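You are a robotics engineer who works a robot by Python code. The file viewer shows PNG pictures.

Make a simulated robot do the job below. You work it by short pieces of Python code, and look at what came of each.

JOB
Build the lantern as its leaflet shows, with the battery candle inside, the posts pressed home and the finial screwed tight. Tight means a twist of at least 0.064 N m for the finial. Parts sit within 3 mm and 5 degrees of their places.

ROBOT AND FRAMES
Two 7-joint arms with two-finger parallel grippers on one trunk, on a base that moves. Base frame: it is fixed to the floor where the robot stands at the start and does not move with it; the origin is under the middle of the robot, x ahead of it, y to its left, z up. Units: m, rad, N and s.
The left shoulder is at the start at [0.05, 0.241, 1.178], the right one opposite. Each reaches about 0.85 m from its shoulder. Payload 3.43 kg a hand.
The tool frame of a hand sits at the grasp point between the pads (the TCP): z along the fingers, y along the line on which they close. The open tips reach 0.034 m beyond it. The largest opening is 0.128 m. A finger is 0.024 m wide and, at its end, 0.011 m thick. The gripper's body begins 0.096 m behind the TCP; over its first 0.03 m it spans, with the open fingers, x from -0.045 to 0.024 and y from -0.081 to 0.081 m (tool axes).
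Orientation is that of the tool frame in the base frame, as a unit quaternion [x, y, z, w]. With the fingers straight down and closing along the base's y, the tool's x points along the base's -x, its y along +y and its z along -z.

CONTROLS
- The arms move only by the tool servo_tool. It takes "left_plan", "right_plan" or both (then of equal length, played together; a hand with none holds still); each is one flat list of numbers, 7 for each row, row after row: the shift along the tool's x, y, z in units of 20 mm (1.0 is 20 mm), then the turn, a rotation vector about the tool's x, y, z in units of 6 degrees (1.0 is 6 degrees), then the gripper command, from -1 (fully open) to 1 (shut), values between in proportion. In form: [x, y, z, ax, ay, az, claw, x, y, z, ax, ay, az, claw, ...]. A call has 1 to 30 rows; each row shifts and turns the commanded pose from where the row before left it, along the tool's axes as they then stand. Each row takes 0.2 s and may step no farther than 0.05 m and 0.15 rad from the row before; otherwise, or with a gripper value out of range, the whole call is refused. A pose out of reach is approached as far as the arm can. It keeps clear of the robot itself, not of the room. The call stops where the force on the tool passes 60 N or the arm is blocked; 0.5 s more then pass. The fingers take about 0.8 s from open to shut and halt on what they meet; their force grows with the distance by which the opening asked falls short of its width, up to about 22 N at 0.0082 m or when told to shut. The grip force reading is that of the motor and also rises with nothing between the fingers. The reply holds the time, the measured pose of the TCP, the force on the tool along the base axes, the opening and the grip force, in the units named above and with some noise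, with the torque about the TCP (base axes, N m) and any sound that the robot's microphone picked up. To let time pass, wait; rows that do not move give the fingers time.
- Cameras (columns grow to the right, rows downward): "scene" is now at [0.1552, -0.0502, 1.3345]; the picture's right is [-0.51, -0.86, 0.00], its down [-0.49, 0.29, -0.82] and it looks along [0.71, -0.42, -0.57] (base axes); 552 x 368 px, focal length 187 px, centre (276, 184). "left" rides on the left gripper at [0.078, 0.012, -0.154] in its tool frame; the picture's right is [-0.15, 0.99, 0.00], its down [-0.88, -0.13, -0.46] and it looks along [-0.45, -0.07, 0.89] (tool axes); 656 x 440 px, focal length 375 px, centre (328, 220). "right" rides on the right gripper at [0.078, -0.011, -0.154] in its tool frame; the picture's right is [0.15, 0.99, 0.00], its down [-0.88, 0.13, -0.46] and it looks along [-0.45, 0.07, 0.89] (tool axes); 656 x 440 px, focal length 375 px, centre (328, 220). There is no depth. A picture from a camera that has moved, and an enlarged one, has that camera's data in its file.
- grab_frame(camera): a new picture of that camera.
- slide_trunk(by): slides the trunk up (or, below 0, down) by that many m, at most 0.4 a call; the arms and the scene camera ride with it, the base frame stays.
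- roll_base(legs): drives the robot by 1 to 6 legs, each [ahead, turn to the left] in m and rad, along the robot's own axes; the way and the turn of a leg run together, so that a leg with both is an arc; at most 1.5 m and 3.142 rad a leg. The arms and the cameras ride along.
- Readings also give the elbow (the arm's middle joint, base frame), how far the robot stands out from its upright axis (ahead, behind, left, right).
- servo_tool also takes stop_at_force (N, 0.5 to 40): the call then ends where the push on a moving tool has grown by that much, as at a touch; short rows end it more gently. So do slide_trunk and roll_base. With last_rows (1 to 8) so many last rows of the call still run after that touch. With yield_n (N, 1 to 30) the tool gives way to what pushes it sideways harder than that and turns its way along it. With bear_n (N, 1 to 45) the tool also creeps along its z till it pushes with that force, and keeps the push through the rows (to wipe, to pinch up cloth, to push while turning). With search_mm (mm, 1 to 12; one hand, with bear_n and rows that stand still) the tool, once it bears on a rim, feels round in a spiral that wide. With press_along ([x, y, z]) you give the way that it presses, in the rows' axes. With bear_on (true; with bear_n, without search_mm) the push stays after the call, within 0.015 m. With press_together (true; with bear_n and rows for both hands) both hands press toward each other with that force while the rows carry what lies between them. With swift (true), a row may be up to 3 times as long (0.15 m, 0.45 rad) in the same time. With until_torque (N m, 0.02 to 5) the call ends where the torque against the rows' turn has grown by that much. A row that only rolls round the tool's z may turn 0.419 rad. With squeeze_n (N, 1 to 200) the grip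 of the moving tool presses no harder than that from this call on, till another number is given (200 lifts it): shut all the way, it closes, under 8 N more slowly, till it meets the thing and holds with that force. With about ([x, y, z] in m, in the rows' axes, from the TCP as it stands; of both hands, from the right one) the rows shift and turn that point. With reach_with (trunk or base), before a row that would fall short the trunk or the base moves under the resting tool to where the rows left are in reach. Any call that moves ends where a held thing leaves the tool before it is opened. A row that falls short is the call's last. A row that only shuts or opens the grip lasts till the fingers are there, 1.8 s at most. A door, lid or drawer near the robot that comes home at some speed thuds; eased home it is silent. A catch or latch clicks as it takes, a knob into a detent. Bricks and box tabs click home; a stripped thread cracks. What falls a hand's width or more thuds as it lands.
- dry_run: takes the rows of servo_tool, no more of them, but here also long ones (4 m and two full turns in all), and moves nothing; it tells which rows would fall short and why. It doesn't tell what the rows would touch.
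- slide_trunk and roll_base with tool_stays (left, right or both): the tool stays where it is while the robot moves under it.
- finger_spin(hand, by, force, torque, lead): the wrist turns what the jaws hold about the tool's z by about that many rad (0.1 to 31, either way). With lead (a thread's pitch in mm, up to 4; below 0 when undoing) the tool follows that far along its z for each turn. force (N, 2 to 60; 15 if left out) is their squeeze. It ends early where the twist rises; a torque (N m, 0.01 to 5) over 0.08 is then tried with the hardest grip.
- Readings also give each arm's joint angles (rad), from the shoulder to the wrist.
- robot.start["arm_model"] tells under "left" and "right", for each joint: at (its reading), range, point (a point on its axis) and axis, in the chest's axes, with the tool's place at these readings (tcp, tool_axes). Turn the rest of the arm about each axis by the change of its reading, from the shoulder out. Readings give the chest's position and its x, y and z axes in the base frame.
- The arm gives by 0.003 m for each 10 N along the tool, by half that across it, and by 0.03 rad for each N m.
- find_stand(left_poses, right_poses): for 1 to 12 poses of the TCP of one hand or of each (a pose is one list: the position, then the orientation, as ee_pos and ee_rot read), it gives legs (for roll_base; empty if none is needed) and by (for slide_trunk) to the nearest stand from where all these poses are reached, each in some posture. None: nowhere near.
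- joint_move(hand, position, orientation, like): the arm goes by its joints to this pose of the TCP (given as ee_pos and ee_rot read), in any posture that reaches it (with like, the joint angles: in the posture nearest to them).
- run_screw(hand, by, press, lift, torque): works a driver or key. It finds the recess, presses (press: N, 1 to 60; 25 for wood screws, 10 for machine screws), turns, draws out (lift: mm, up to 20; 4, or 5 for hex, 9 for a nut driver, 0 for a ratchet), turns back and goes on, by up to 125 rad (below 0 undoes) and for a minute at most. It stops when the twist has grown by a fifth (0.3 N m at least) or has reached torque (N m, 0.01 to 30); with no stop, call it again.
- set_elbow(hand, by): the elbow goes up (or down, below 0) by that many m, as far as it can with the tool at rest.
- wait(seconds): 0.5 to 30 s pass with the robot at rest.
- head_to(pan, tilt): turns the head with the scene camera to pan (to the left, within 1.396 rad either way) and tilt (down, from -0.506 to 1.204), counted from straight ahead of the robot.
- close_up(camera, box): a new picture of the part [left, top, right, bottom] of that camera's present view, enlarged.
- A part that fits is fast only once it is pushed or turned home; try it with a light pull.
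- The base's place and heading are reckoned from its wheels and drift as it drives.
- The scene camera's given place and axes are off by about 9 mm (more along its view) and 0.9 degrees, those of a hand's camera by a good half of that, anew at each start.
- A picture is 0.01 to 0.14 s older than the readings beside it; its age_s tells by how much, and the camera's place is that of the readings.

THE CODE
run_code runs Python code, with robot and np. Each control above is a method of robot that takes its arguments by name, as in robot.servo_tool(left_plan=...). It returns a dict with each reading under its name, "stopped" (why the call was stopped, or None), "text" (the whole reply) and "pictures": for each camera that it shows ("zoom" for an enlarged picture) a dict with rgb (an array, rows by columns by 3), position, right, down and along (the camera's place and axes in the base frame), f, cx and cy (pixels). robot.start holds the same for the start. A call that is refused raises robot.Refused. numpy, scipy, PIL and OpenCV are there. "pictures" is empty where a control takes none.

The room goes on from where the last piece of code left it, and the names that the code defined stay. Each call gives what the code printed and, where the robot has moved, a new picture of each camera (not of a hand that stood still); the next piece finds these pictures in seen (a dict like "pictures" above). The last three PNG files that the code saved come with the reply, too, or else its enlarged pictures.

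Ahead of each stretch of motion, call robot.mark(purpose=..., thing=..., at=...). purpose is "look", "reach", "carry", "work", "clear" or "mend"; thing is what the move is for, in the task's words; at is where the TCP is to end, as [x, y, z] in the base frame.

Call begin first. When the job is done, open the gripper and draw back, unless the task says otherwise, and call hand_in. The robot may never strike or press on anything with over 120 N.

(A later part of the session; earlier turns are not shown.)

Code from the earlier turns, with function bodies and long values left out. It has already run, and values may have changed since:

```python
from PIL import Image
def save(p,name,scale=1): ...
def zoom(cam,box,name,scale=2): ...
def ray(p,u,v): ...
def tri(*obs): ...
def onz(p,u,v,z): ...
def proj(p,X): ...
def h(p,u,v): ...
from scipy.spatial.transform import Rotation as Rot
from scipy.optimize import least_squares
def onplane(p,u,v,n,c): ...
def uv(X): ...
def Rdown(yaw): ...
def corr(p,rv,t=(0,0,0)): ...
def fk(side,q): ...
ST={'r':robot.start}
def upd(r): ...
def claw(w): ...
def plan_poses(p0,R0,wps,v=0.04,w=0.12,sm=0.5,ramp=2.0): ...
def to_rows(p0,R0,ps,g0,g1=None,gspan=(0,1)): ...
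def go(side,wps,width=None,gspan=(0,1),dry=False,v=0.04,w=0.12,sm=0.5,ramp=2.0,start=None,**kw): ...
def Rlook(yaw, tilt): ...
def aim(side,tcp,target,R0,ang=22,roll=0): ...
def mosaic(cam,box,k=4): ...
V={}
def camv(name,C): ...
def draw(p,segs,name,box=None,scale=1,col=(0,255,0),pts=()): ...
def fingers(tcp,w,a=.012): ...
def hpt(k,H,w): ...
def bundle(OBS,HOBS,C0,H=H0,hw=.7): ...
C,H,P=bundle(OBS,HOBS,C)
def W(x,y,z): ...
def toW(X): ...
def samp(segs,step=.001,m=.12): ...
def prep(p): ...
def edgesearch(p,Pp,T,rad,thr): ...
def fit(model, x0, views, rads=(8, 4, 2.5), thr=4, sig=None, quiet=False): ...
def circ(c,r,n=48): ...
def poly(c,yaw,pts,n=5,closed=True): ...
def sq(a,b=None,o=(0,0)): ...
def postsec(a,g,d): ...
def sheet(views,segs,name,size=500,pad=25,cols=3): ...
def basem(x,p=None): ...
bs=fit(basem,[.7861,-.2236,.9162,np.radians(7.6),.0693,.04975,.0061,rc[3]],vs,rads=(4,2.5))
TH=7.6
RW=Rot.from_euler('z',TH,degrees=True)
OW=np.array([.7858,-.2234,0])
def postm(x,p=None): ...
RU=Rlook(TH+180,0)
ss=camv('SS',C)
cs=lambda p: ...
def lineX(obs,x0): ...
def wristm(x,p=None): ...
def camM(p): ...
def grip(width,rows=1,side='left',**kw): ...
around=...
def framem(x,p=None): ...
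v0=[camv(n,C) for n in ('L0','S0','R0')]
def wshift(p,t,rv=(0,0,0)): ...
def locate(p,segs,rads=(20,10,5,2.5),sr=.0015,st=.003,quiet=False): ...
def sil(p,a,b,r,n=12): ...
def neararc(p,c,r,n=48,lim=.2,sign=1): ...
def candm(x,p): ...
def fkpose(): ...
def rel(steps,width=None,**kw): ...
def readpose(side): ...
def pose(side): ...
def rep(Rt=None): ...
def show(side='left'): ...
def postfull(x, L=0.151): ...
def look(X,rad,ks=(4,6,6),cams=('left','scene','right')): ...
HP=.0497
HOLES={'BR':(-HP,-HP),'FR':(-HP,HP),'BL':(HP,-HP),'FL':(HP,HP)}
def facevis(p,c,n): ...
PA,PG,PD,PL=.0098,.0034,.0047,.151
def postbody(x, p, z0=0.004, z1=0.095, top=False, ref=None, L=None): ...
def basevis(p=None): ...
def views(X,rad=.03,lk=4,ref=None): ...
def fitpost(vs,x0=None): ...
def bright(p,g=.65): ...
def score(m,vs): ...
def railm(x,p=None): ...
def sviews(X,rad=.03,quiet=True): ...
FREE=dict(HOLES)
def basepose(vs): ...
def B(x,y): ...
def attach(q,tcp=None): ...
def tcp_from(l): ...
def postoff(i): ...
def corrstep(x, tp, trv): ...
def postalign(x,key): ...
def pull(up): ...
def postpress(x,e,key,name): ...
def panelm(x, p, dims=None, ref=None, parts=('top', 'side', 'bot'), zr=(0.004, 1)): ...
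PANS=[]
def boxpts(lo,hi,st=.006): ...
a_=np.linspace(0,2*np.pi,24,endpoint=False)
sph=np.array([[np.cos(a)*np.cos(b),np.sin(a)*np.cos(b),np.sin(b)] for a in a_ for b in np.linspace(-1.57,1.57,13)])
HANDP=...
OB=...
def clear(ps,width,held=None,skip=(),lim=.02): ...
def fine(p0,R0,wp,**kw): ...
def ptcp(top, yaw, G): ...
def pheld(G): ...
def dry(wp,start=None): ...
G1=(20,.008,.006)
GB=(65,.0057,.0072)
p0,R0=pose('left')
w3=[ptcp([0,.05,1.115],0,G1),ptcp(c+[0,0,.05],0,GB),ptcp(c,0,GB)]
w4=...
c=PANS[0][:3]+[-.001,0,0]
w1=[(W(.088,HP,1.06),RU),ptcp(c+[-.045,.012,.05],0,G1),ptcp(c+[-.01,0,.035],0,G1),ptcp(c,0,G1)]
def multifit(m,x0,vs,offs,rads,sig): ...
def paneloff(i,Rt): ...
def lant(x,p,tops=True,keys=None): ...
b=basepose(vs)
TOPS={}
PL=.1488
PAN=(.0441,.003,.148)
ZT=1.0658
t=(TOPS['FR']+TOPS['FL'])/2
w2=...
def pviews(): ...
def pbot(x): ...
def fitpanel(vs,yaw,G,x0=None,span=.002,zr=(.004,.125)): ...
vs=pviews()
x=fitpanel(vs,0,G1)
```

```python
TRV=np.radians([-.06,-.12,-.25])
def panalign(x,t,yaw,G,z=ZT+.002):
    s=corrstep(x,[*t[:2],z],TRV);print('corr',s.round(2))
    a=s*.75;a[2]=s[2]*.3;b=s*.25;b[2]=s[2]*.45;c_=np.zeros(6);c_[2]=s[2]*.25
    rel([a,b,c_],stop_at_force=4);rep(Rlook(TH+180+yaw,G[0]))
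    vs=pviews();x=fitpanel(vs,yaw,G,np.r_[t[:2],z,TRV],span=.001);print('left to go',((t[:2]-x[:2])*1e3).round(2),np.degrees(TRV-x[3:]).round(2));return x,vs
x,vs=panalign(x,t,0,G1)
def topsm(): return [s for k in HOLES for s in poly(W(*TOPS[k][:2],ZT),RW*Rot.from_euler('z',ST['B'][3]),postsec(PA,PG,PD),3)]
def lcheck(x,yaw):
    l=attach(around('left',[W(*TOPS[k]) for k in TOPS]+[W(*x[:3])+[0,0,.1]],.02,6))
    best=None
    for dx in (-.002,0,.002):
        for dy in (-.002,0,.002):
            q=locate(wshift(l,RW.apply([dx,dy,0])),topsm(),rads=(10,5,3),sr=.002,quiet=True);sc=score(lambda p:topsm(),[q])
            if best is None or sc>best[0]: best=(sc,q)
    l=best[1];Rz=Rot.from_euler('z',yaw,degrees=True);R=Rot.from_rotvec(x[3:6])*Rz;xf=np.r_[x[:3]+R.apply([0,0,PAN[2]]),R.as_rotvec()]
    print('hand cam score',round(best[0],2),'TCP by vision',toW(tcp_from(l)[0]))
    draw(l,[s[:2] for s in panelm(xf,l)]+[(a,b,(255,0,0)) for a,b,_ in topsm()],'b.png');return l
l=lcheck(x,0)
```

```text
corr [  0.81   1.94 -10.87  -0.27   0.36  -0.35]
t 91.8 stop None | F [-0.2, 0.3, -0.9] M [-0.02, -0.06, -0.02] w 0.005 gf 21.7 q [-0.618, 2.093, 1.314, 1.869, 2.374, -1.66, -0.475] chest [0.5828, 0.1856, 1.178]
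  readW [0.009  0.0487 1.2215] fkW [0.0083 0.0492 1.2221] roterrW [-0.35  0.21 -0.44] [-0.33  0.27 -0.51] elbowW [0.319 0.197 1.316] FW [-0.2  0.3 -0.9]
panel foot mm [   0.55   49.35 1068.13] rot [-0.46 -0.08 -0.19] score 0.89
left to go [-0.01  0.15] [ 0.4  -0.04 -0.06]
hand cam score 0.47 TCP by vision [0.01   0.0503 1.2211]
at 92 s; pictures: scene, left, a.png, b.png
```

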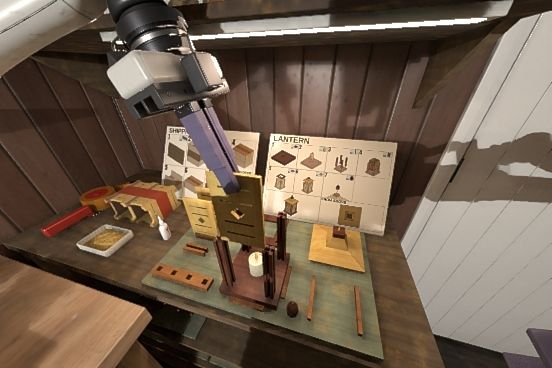

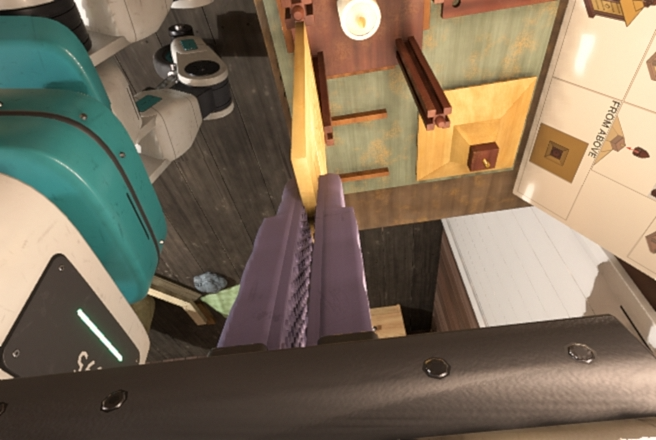

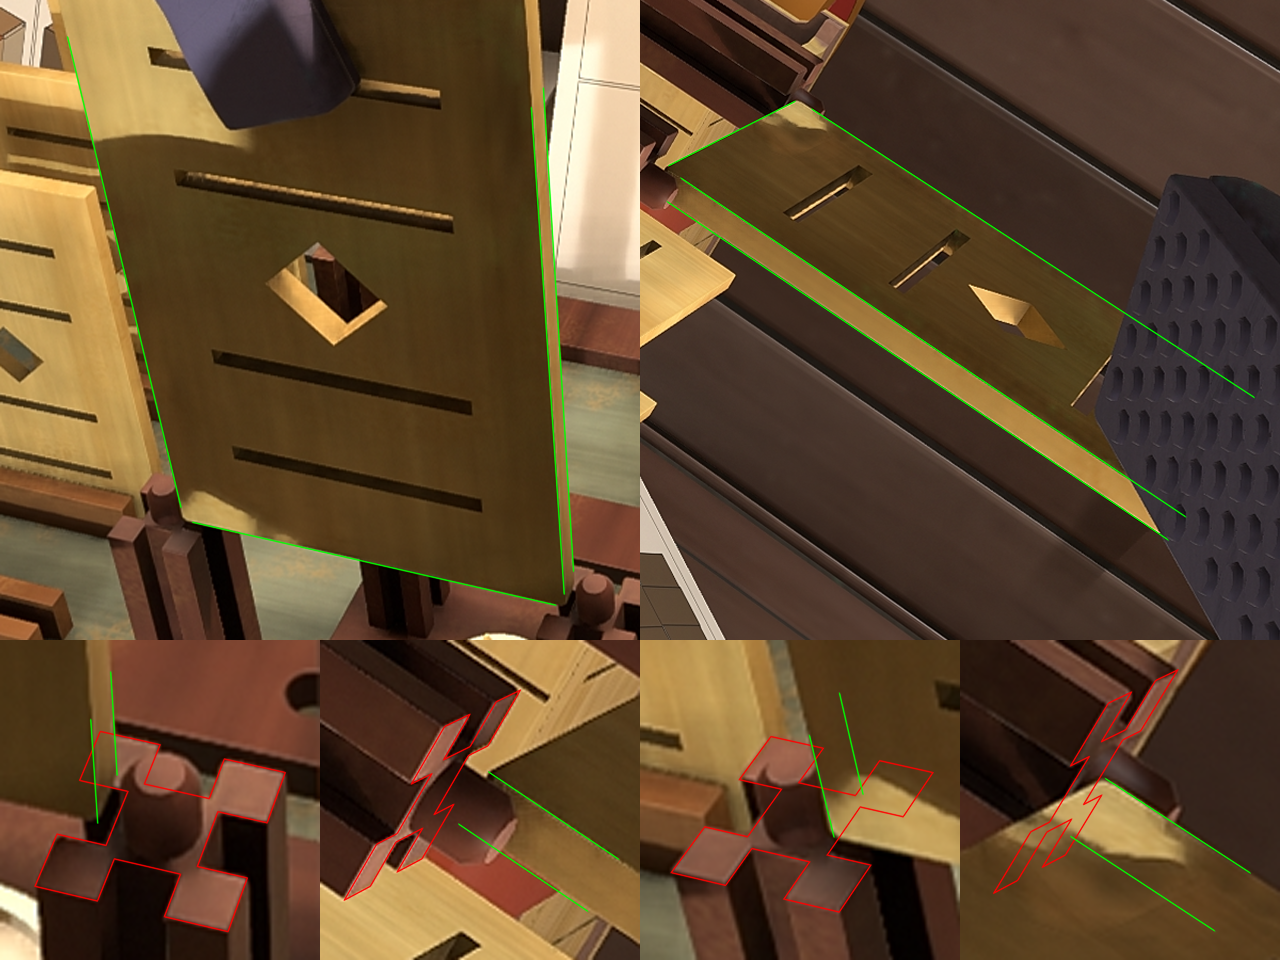

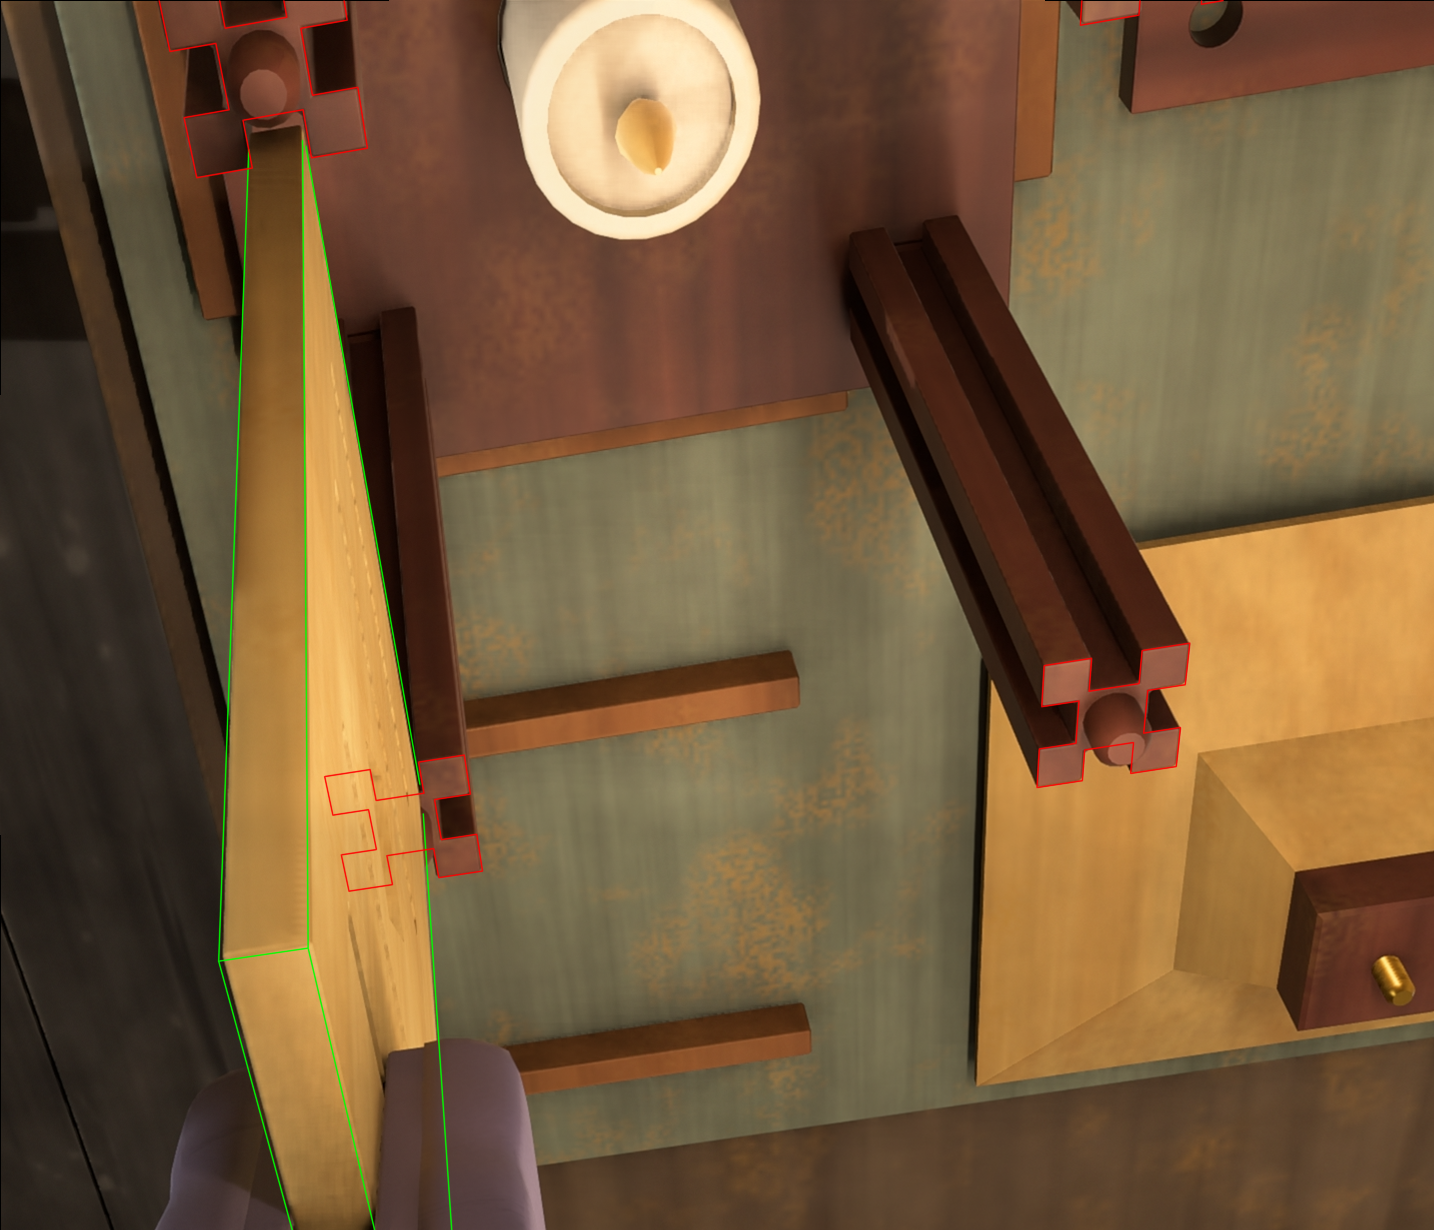

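```python
def panslide(x,t,yaw,G,F=5):
    s=corrstep(x,[*t[:2],x[2]],TRV);e=np.r_[(t[:2]-x[:2])*1e3,0,0,0,0];s=s-e;s[2]=0
    D=(x[2]-.9168)*1e3;z0=pose('left')[0][2]
    steps=[e+[0,0,-1.5,0,0,0],(0,0,-2),(0,0,-2.5),(0,0,-4)]+[s/2+[0,0,-15,0,0,0]]*2+[(.1,-.05,-(D-44)/3)]*3+[(0,0,-2.5),(0,0,-1.5),(0,0,-1.2)]
    r=rel(steps,stop_at_force=F);rep(Rlook(TH+180+yaw,G[0]));went=(z0-pose('left')[0][2])*1e3;print('went',went,'of',D);return r,D-went
r,left=panslide(x,t,0,G1)
vs=pviews();sheet(vs,lambda p:topsm()+poly(W(*ST['B'][:3]),RW*Rot.from_euler('z',ST['B'][3]),sq(bs[4])),'a.png',800);
```

```text
t 99.0 stop None | F [0.3, -0.8, 0.8] M [-0.07, 0.01, 0.06] w 0.005 gf 22.1 q [-0.803, 1.918, 1.129, 2.185, 2.107, -1.353, -0.49] chest [0.5826, 0.1857, 1.1775]
  readW [0.0084 0.0491 1.0717] fkW [0.0083 0.0486 1.0708] roterrW [ 0.29  0.42 -0.19] [ 0.32  0.37 -0.22] elbowW [0.348 0.199 1.257] FW [ 0.2 -0.8  0.8]
went 151.33726773800848 of 151.32753651355878
at 99 s; pictures: scene, left, a.png
```

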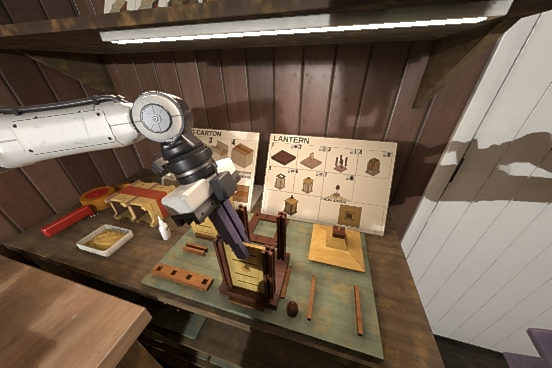

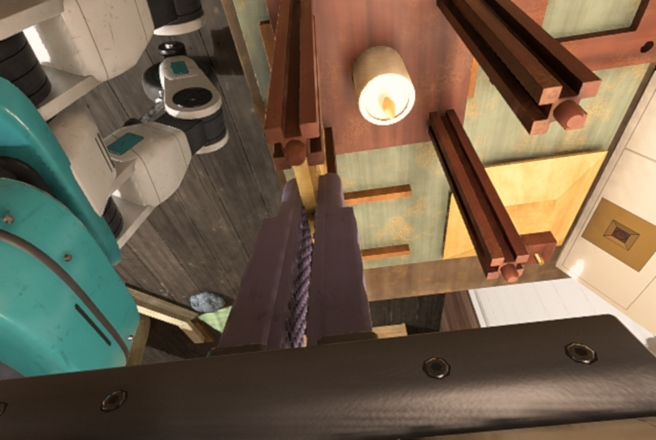

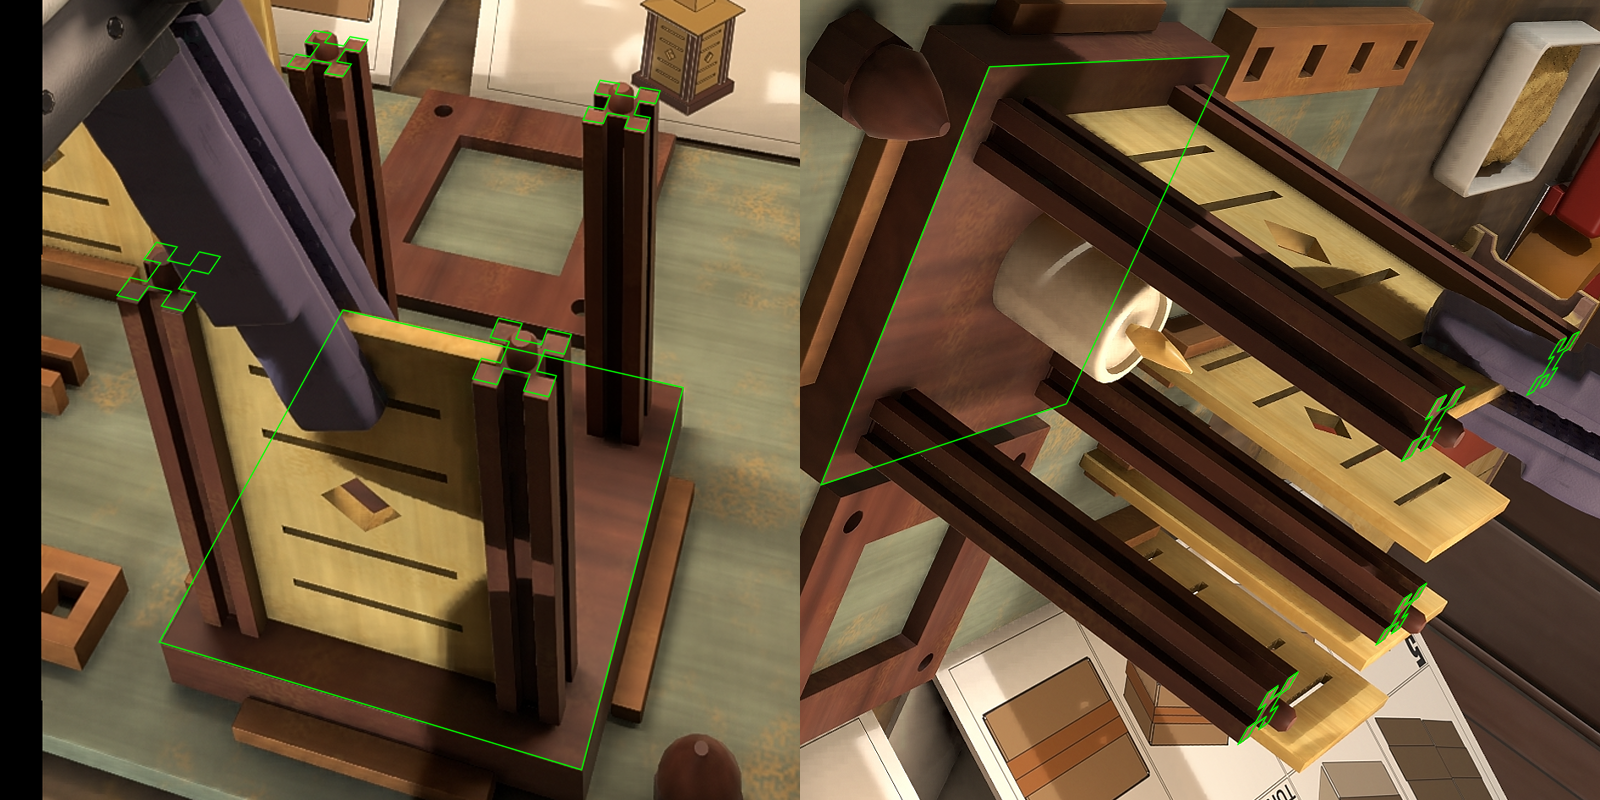

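```python
s=camv('S1',C);q=around('scene',[W(.3,-.05,.88),W(.55,-.2,1.0),W(.5,0,.9)],.05,6);save(q,'a.png');Q_=q
r_=around('right',[W(.3,-.05,.88),W(.55,-.2,1.0),W(.5,0,.9)],.05,6);save(r_,'b.png');Q2_=r_
```

```text
at 99 s; pictures: a.png, b.png
```

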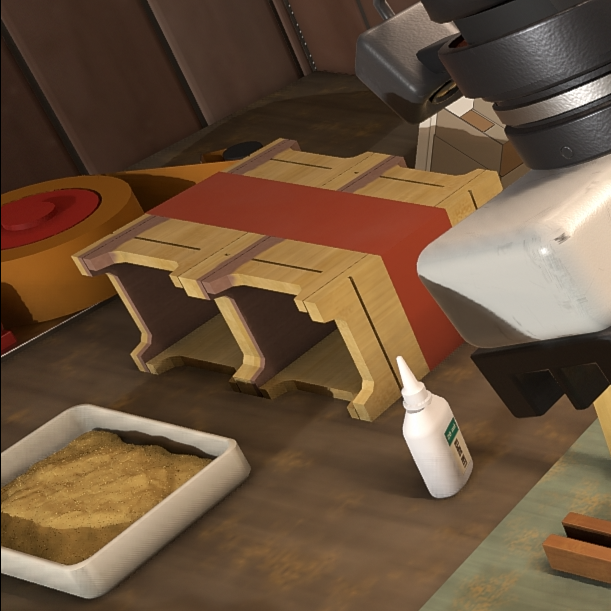

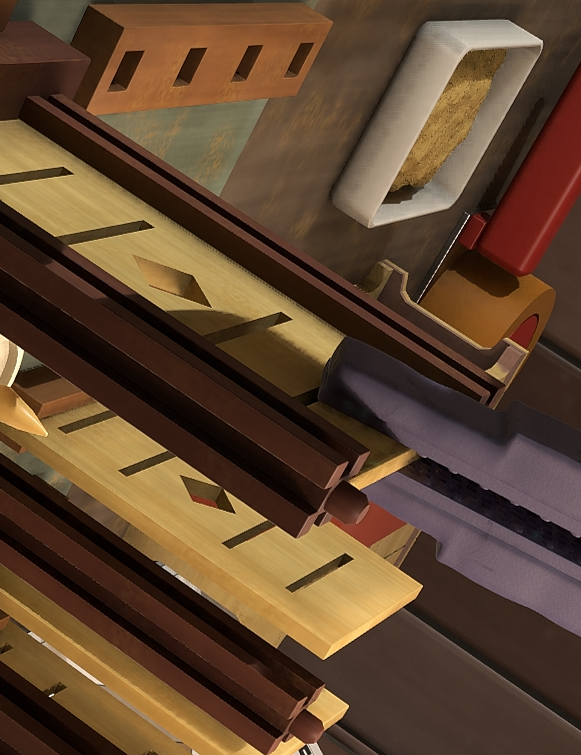

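```python
def height(p,foot,top,z=.882):
    F=onz(p,*foot,z);zz=least_squares(lambda h_:proj(p,[F[0],F[1],h_[0]])-top,[.95]).x[0];return toW(F),zz
h1=height(Q_,(450,480),(399,357));h2=height(Q_,(368,421),(318,307));print(h1,h2)
assert max(h1[1],h2[1])<.99
OB['front']=([-.044,.046,.9],[.045,.053,1.065])
c=PANS[1][:3]+[-.001,0,0]
robot.mark(purpose='clear',thing='first panel',at=list(ptcp([.015,.05,1.12],0,G1)[0]))
grip(.028)
robot.mark(purpose='reach',thing='second panel',at=list(ptcp(c,0,GB)[0]))
w3=[ptcp([.012,.0495,1.125],0,G1),ptcp(c+[-.015,0,.05],0,(60,GB[1],GB[2])),ptcp(c,0,GB)]
clear(fine(*pose('left'),w3,sm=.35),.028)
go('left',w3,sm=.35);rep(w3[-1][1])
xp=paneloff(1,w3[-1][1])
def updlant(vs):
    b0=ST['B'].copy();b=fit(lambda x,p:lant(x,p),b0,vs,rads=(4,2));return b
def fittops(vs):
    def m(x,p):
        Rz=Rot.from_euler('z',x[2]);S=[]
        for k in HOLES:
            c=np.r_[x[:2],ZT]+Rz.apply(np.r_[TOP0[k],0])
            S+=postbody(np.r_[c[:2],ZT-PL,0,0,x[2]+B0],p,z0=.11,z1=.146,ref=np.r_[HOLES[k],.917])
            if p['cam']!='right': S+=poly(W(*c),RW*Rot.from_euler('z',x[2]+B0),postsec(PA,PG,PD),2)
        return S
    x=fit(m,ST.get('T',[0,0,0]),vs,rads=(4,2));ST['T']=x;print('tops moved',(x[:2]*1e3).round(2),np.degrees(x[2]).round(2))
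    for k in HOLES: TOPS[k]=np.r_[x[:2],ZT]+Rot.from_euler('z',x[2]).apply(np.r_[TOP0[k],0])
    TRV[2]=B0+x[2];ST['B'][3]=B0+x[2]
TOP0={k:v[:2].copy() for k,v in TOPS.items()};B0=np.radians(-.25)
fittops(sviews([W(a,b,1.07) for a,b in HOLES.values()]))
```

```text
(array([ 0.3376, -0.0527,  0.882 ]), np.float64(0.9688460778687008)) (array([ 0.4179, -0.0775,  0.882 ]), np.float64(0.9647564236190314))
t 99.9 stop None | F [-0.1, 0.8, 0.3] M [0.02, -0.01, 0.06] w 0.0281 gf 0.1 q [-0.803, 1.916, 1.127, 2.187, 2.105, -1.353, -0.492] chest [0.5827, 0.1856, 1.1775]
  clear: [(('fing', 'front'), np.float64(9.8), 0), (('fing', 'pan1'), np.float64(10.8), 28), (('fing', 'pinFL'), np.float64(14.5), 11), (('fing', 'postFL'), np.float64(19.0), 0)]
t 102.7 stop None | F [0.3, -0.1, -0.5] M [0.02, -0.01, 0.02] w 0.0281 gf 0.0 q [-1.096, 1.78, 0.862, 1.129, 2.88, -1.597, -1.784] chest [0.5825, 0.1856, 1.1768]
  readW [ 0.2038 -0.0762  1.0524] fkW [ 0.2032 -0.0765  1.0518] roterrW [-0.2  -0.28 -0.41] [-0.25 -0.27 -0.25] elbowW [0.364 0.217 1.202] FW [ 0.3 -0.1 -0.5]
panel seen from the hand, minus its known place [-0.61 -1.04  0.9 ] rot [-0.07 -0.1   0.02] score 0.63 from TCP [-4.93 -0.48 -7.36]
fit [(415, 440, 0.32), (267, 280, 0.31)]
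tops moved [0.05 0.04] -0.02
at 103 s; pictures: scene, left, b.png
```

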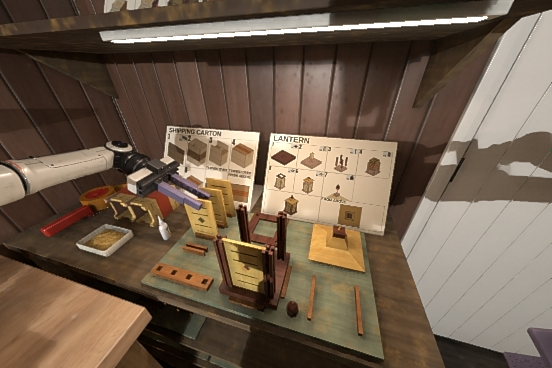

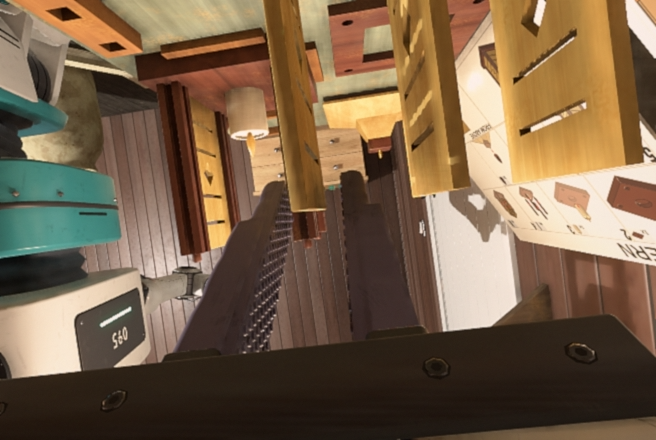

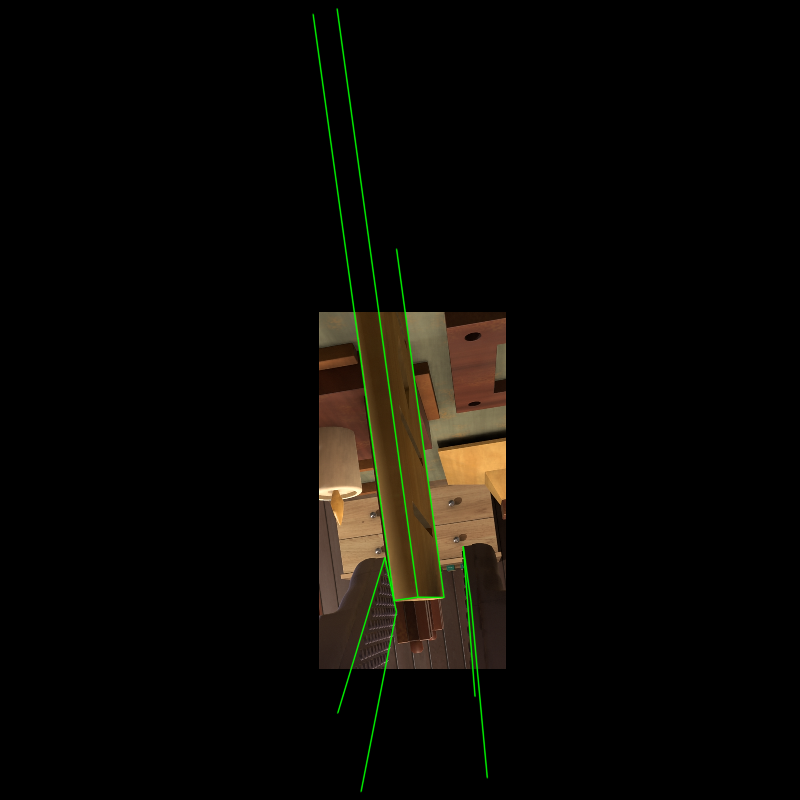

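```python
t=(TOPS['BR']+TOPS['BL'])/2
w4=[ptcp(c+[0,0,.04],0,GB),ptcp([.12,-.02,1.2],0,GB),ptcp([.02,-.02,1.227],0,GB),ptcp([t[0]-.001,t[1],1.227],0,GB)]
clear(fine(*pose('left'),w4,sm=.35),.006,pheld(GB),skip=('pan1',))
ps=plan_poses(*pose('left'),w4,sm=.35)
ok=dry(ps+[ptcp([t[0],t[1],z],0,GB) for z in (1.2,1.15,1.1,1.064)])
if ok:
    grip(0);rep(w3[-1][1])
    assert .004<ST['r']['left_gripper_width']<.0075
    robot.mark(purpose='carry',thing='second panel',at=list(ptcp([*t[:2],1.0646],0,GB)[0]))
    go('left',w4,sm=.35);rep(w4[-1][1]);OB.pop('pan1')
    vs=pviews();x=fitpanel(vs,0,GB);print('target',t*1e3)
```

```text
clear: [(('held', 'slot1'), np.float64(0.0), 0), (('held', 'board'), np.float64(4.7), 0), (('held', 'pinBL'), np.float64(6.0), 29), (('held', 'pinBR'), np.float64(6.0), 32), (('wrist', 'lamp'), np.float64(12.3), 32), (('held', 'postBL'), np.float64(13.7), 28), (('held', 'postBR'), np.float64(14.2), 29)]
  dry: every row is in reach
t 103.7 stop None | F [-0.4, 0.5, -0.2] M [0.02, -0.03, -0.03] w 0.0049 gf 22.1 q [-1.096, 1.78, 0.864, 1.129, 2.88, -1.597, -1.782] chest [0.5825, 0.1855, 1.1768]
  readW [ 0.2037 -0.0762  1.0525] fkW [ 0.203  -0.0769  1.0524] roterrW [-0.24 -0.28 -0.26] [-0.25 -0.23 -0.21] elbowW [0.365 0.216 1.2  ] FW [-0.3  0.5 -0.2]
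  >> left_mean force: [0.04, -0.19, 0.16]
t 106.4 stop None | F [1.1, -0.2, 0.0] M [0.02, 0.01, -0.03] w 0.0049 gf 21.8 q [-0.712, 1.899, 1.0, 1.649, 2.834, -1.206, -1.103] chest [0.5826, 0.1855, 1.1768]
  readW [ 0.0051 -0.0491  1.2328] fkW [ 0.0052 -0.0511  1.2334] roterrW [0.28 0.42 0.27] [0.27 0.36 0.32] elbowW [0.352 0.209 1.259] FW [ 1.1 -0.3  0. ]
panel foot mm [  -0.1   -48.61 1075.79] rot [0.14 0.68 0.27] score 0.86
target [   0.052   -49.8015 1065.8   ]
at 106 s; pictures: scene, left, a.png
```

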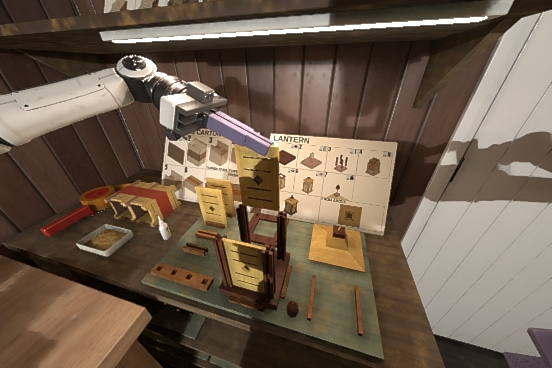

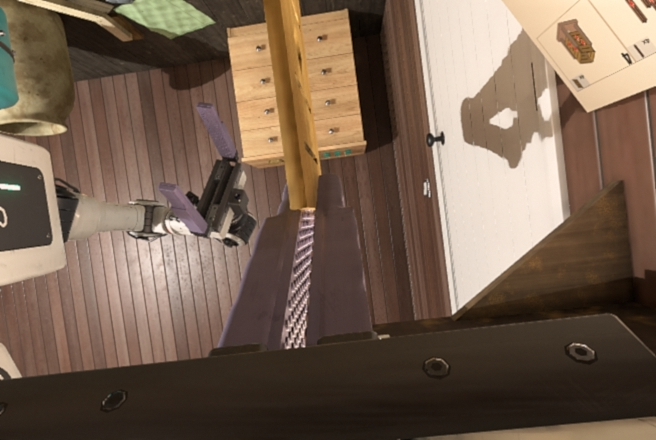

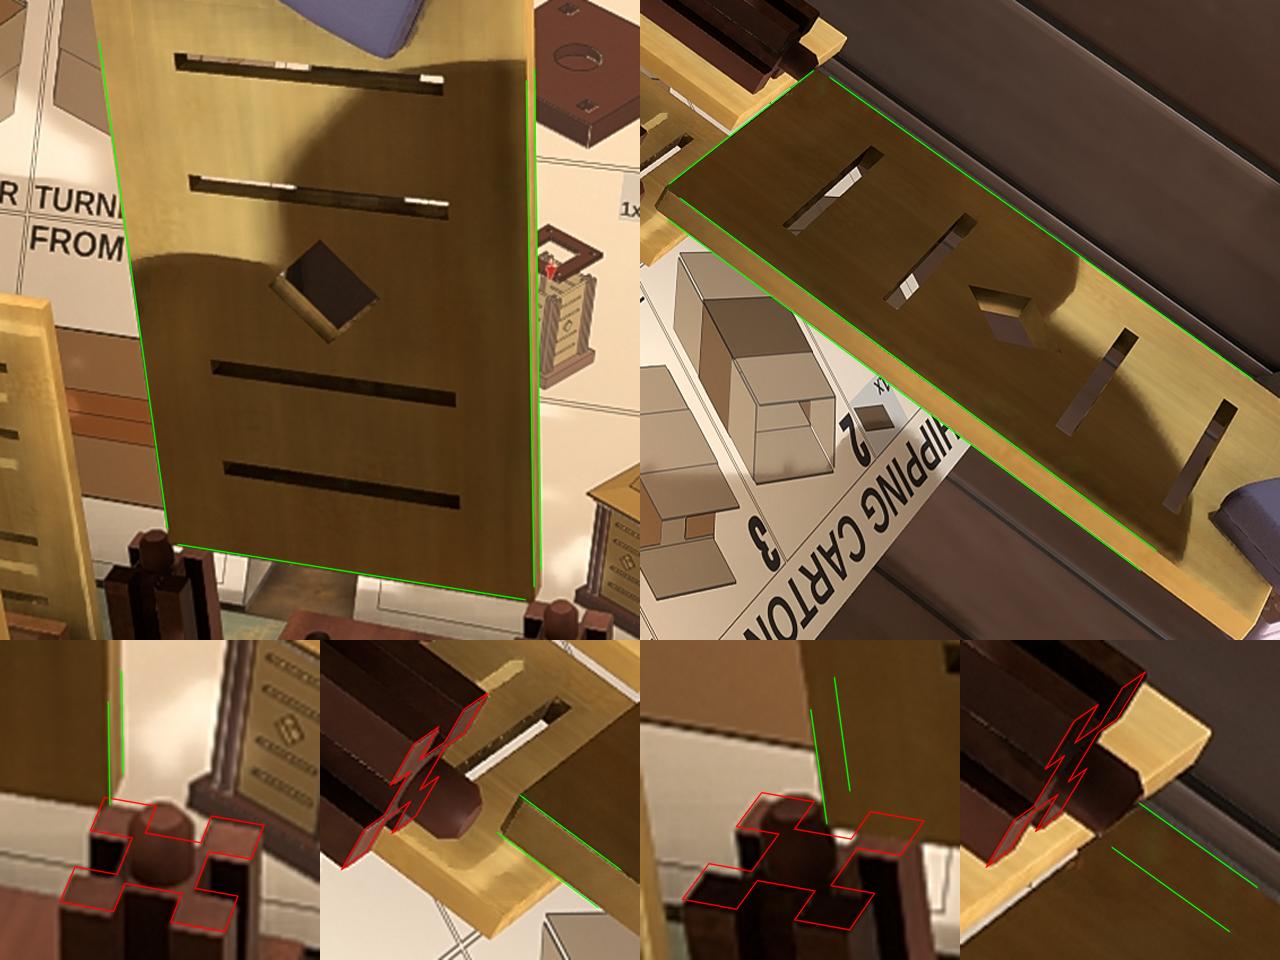

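```python
V['LSH']=attach(mosaic('left',[330,160,656,360],4));save(bright(V['LSH'],.5),'c.png')
x,vs=panalign(x,t,0,GB)
```

```text
corr [-2.08 -0.66 -7.92 -0.21 -0.8  -0.53]
t 107.5 stop None | F [1.0, -0.2, 0.2] M [0.0, -0.02, -0.02] w 0.0049 gf 21.8 q [-0.719, 1.909, 0.993, 1.653, 2.824, -1.206, -1.115] chest [0.5826, 0.1855, 1.1768]
  readW [ 0.0042 -0.051   1.2265] fkW [ 0.0026 -0.0511  1.2255] roterrW [ 0.09 -0.72 -0.34] [ 0.07 -0.83 -0.33] elbowW [0.346 0.21  1.258] FW [ 1.  -0.3  0.2]
panel foot mm [   1.04  -49.39 1067.75] rot [ 0.12 -0.44 -0.17] score 0.87
left to go [-0.99 -0.41] [-0.18  0.32 -0.1 ]
at 108 s; pictures: scene, left, c.png, a.png
```

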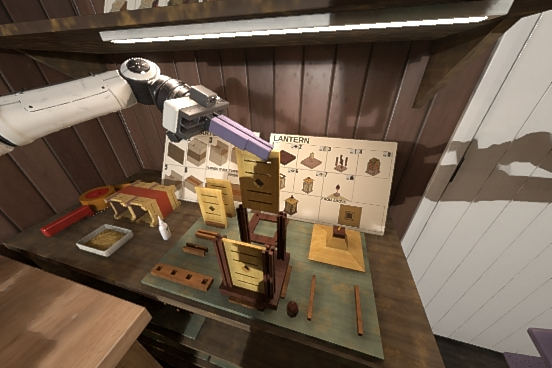

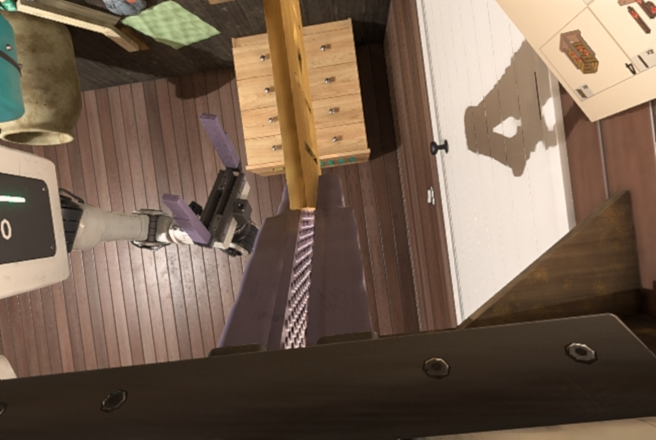

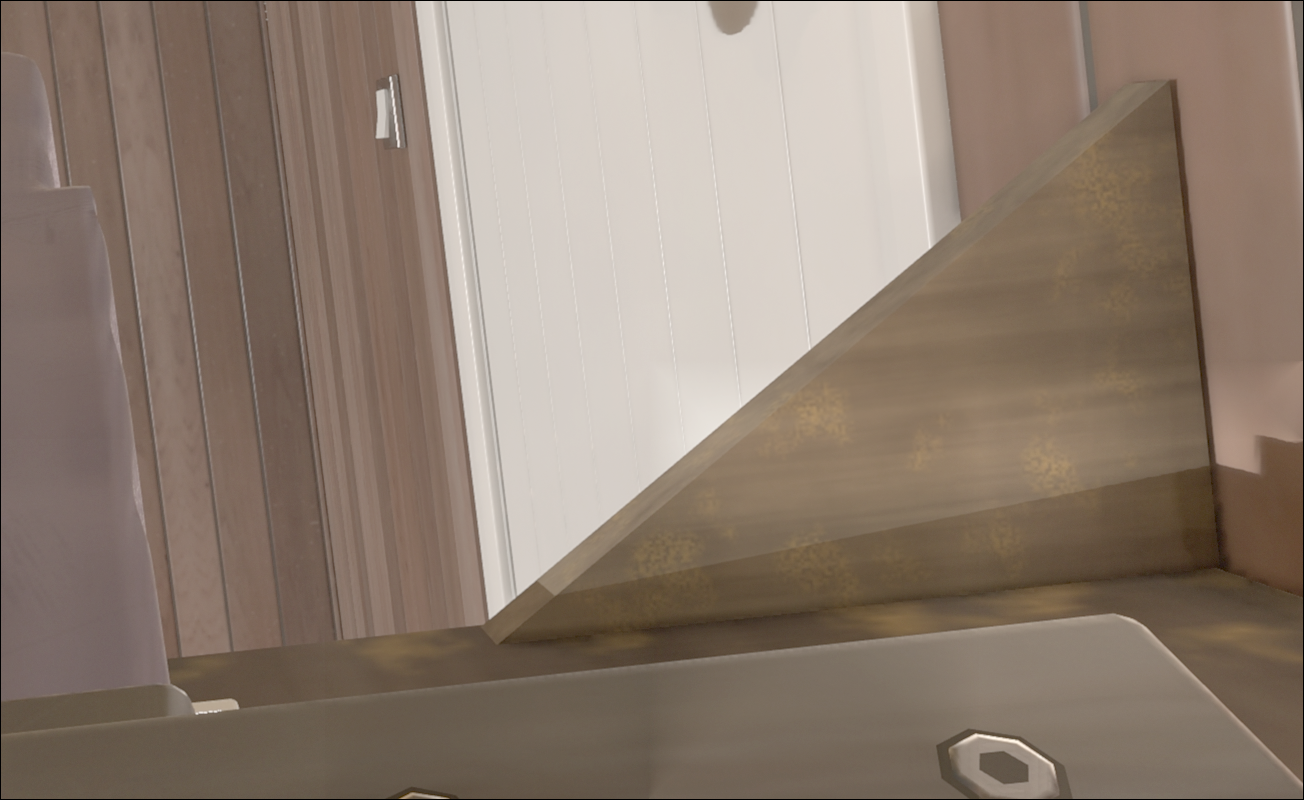

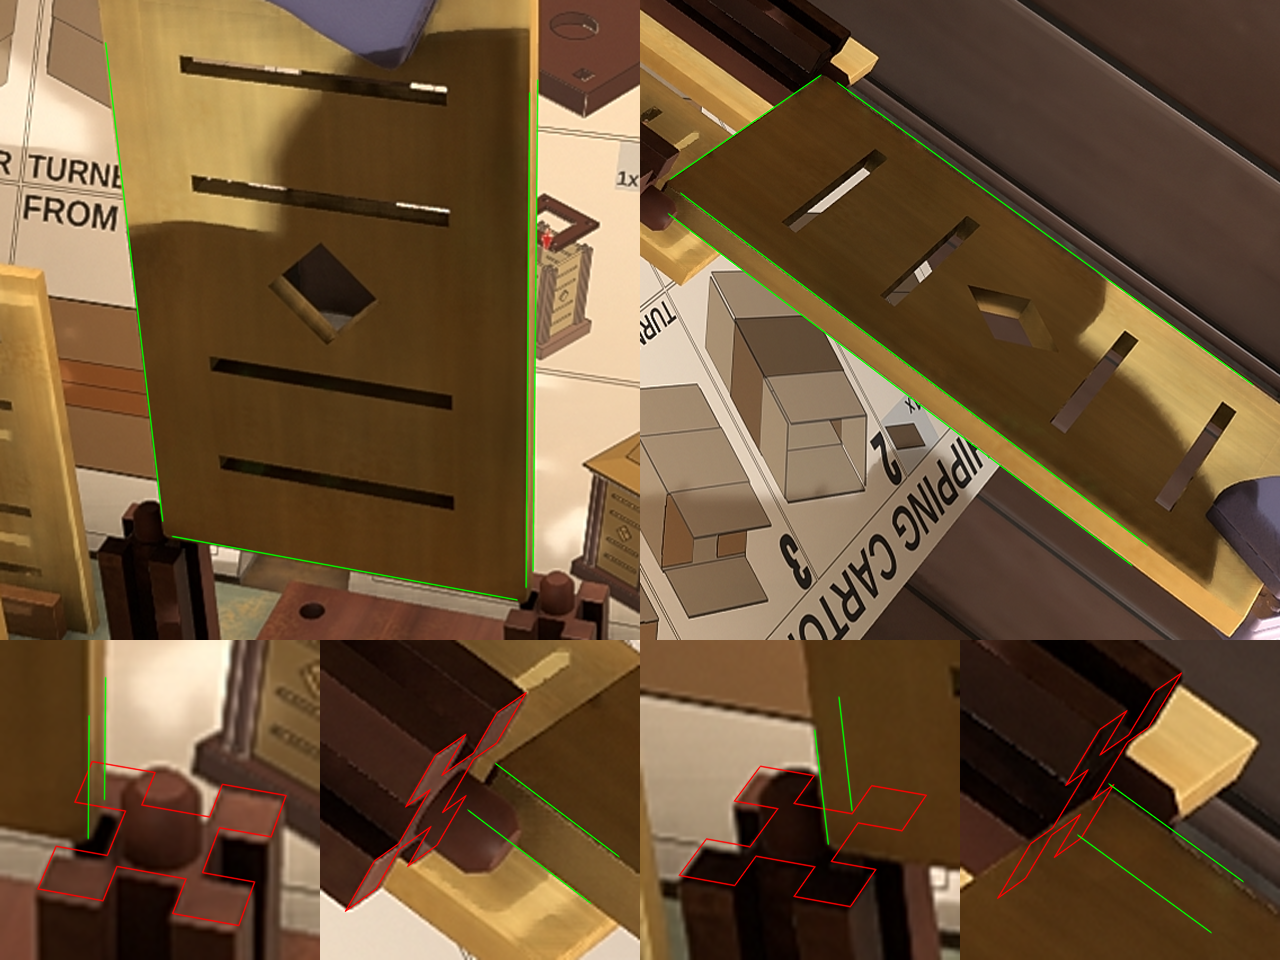

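```python
rel([(-.3,-.3,-.8,-.04,.22,-.05)]);rep(w4[-1][1])
vs=pviews();x=fitpanel(vs,0,GB,np.r_[t[:2],ZT+.001,TRV],span=.001);e=(t[:2]-x[:2])*1e3;print('left to go',e.round(2),np.degrees(TRV-x[3:]).round(2))
if abs(e[0])<.8 and abs(e[1])<.5:
    r,left=panslide(x,t,0,GB)
    vs=pviews();sheet(vs,lambda p:topsm()+poly(W(*ST['B'][:3]),RW*Rot.from_euler('z',ST['B'][3]),sq(bs[4])),'b.png',800)
for n,a,b in [('bracket corner',(1220,567),(1260,158)),('lamp back corner',(238,700),(1478,85))]:
    X,e=tri((V['LSH'],*a),(ss,*b));print(n,toW(X),e)
```

```text
t 108.0 stop None | F [0.4, 0.0, 0.1] M [0.03, 0.04, 0.0] w 0.0049 gf 21.8 q [-0.726, 1.902, 0.993, 1.658, 2.829, -1.199, -1.126] chest [0.5826, 0.1855, 1.1767]
  readW [ 0.0032 -0.0508  1.2234] fkW [ 0.0027 -0.0511  1.2235] roterrW [-0.1  -0.29 -0.48] [-0.02 -0.27 -0.34] elbowW [0.351 0.208 1.258] FW [ 0.4 -0.1  0.1]
panel foot mm [   0.2   -49.39 1066.8 ] rot [-0.14 -0.25  0.42] score 0.92
left to go [-0.15 -0.41] [ 0.08  0.13 -0.69]
t 115.1 stop None | F [-1.2, 0.6, 2.7] M [0.04, -0.02, 0.15] w 0.0049 gf 22.1 q [-0.986, 1.831, 0.873, 1.761, 2.833, -1.012, -1.477] chest [0.5825, 0.1858, 1.1768]
  readW [ 0.0021 -0.0518  1.0743] fkW [ 0.0031 -0.0519  1.0747] roterrW [-0.09 -0.19 -0.89] [-0.2  -0.24 -0.95] elbowW [0.361 0.208 1.218] FW [-1.1  0.8  2.7]
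went 148.79106550260636 of 149.99957428497922
bracket corner [-0.3628 -0.4407  1.4074] [0.0004, 0.0004]
lamp back corner [-0.3002 -0.0973  1.3938] [0.0016, 0.0016]
at 115 s; pictures: scene, left, a.png, b.png
```

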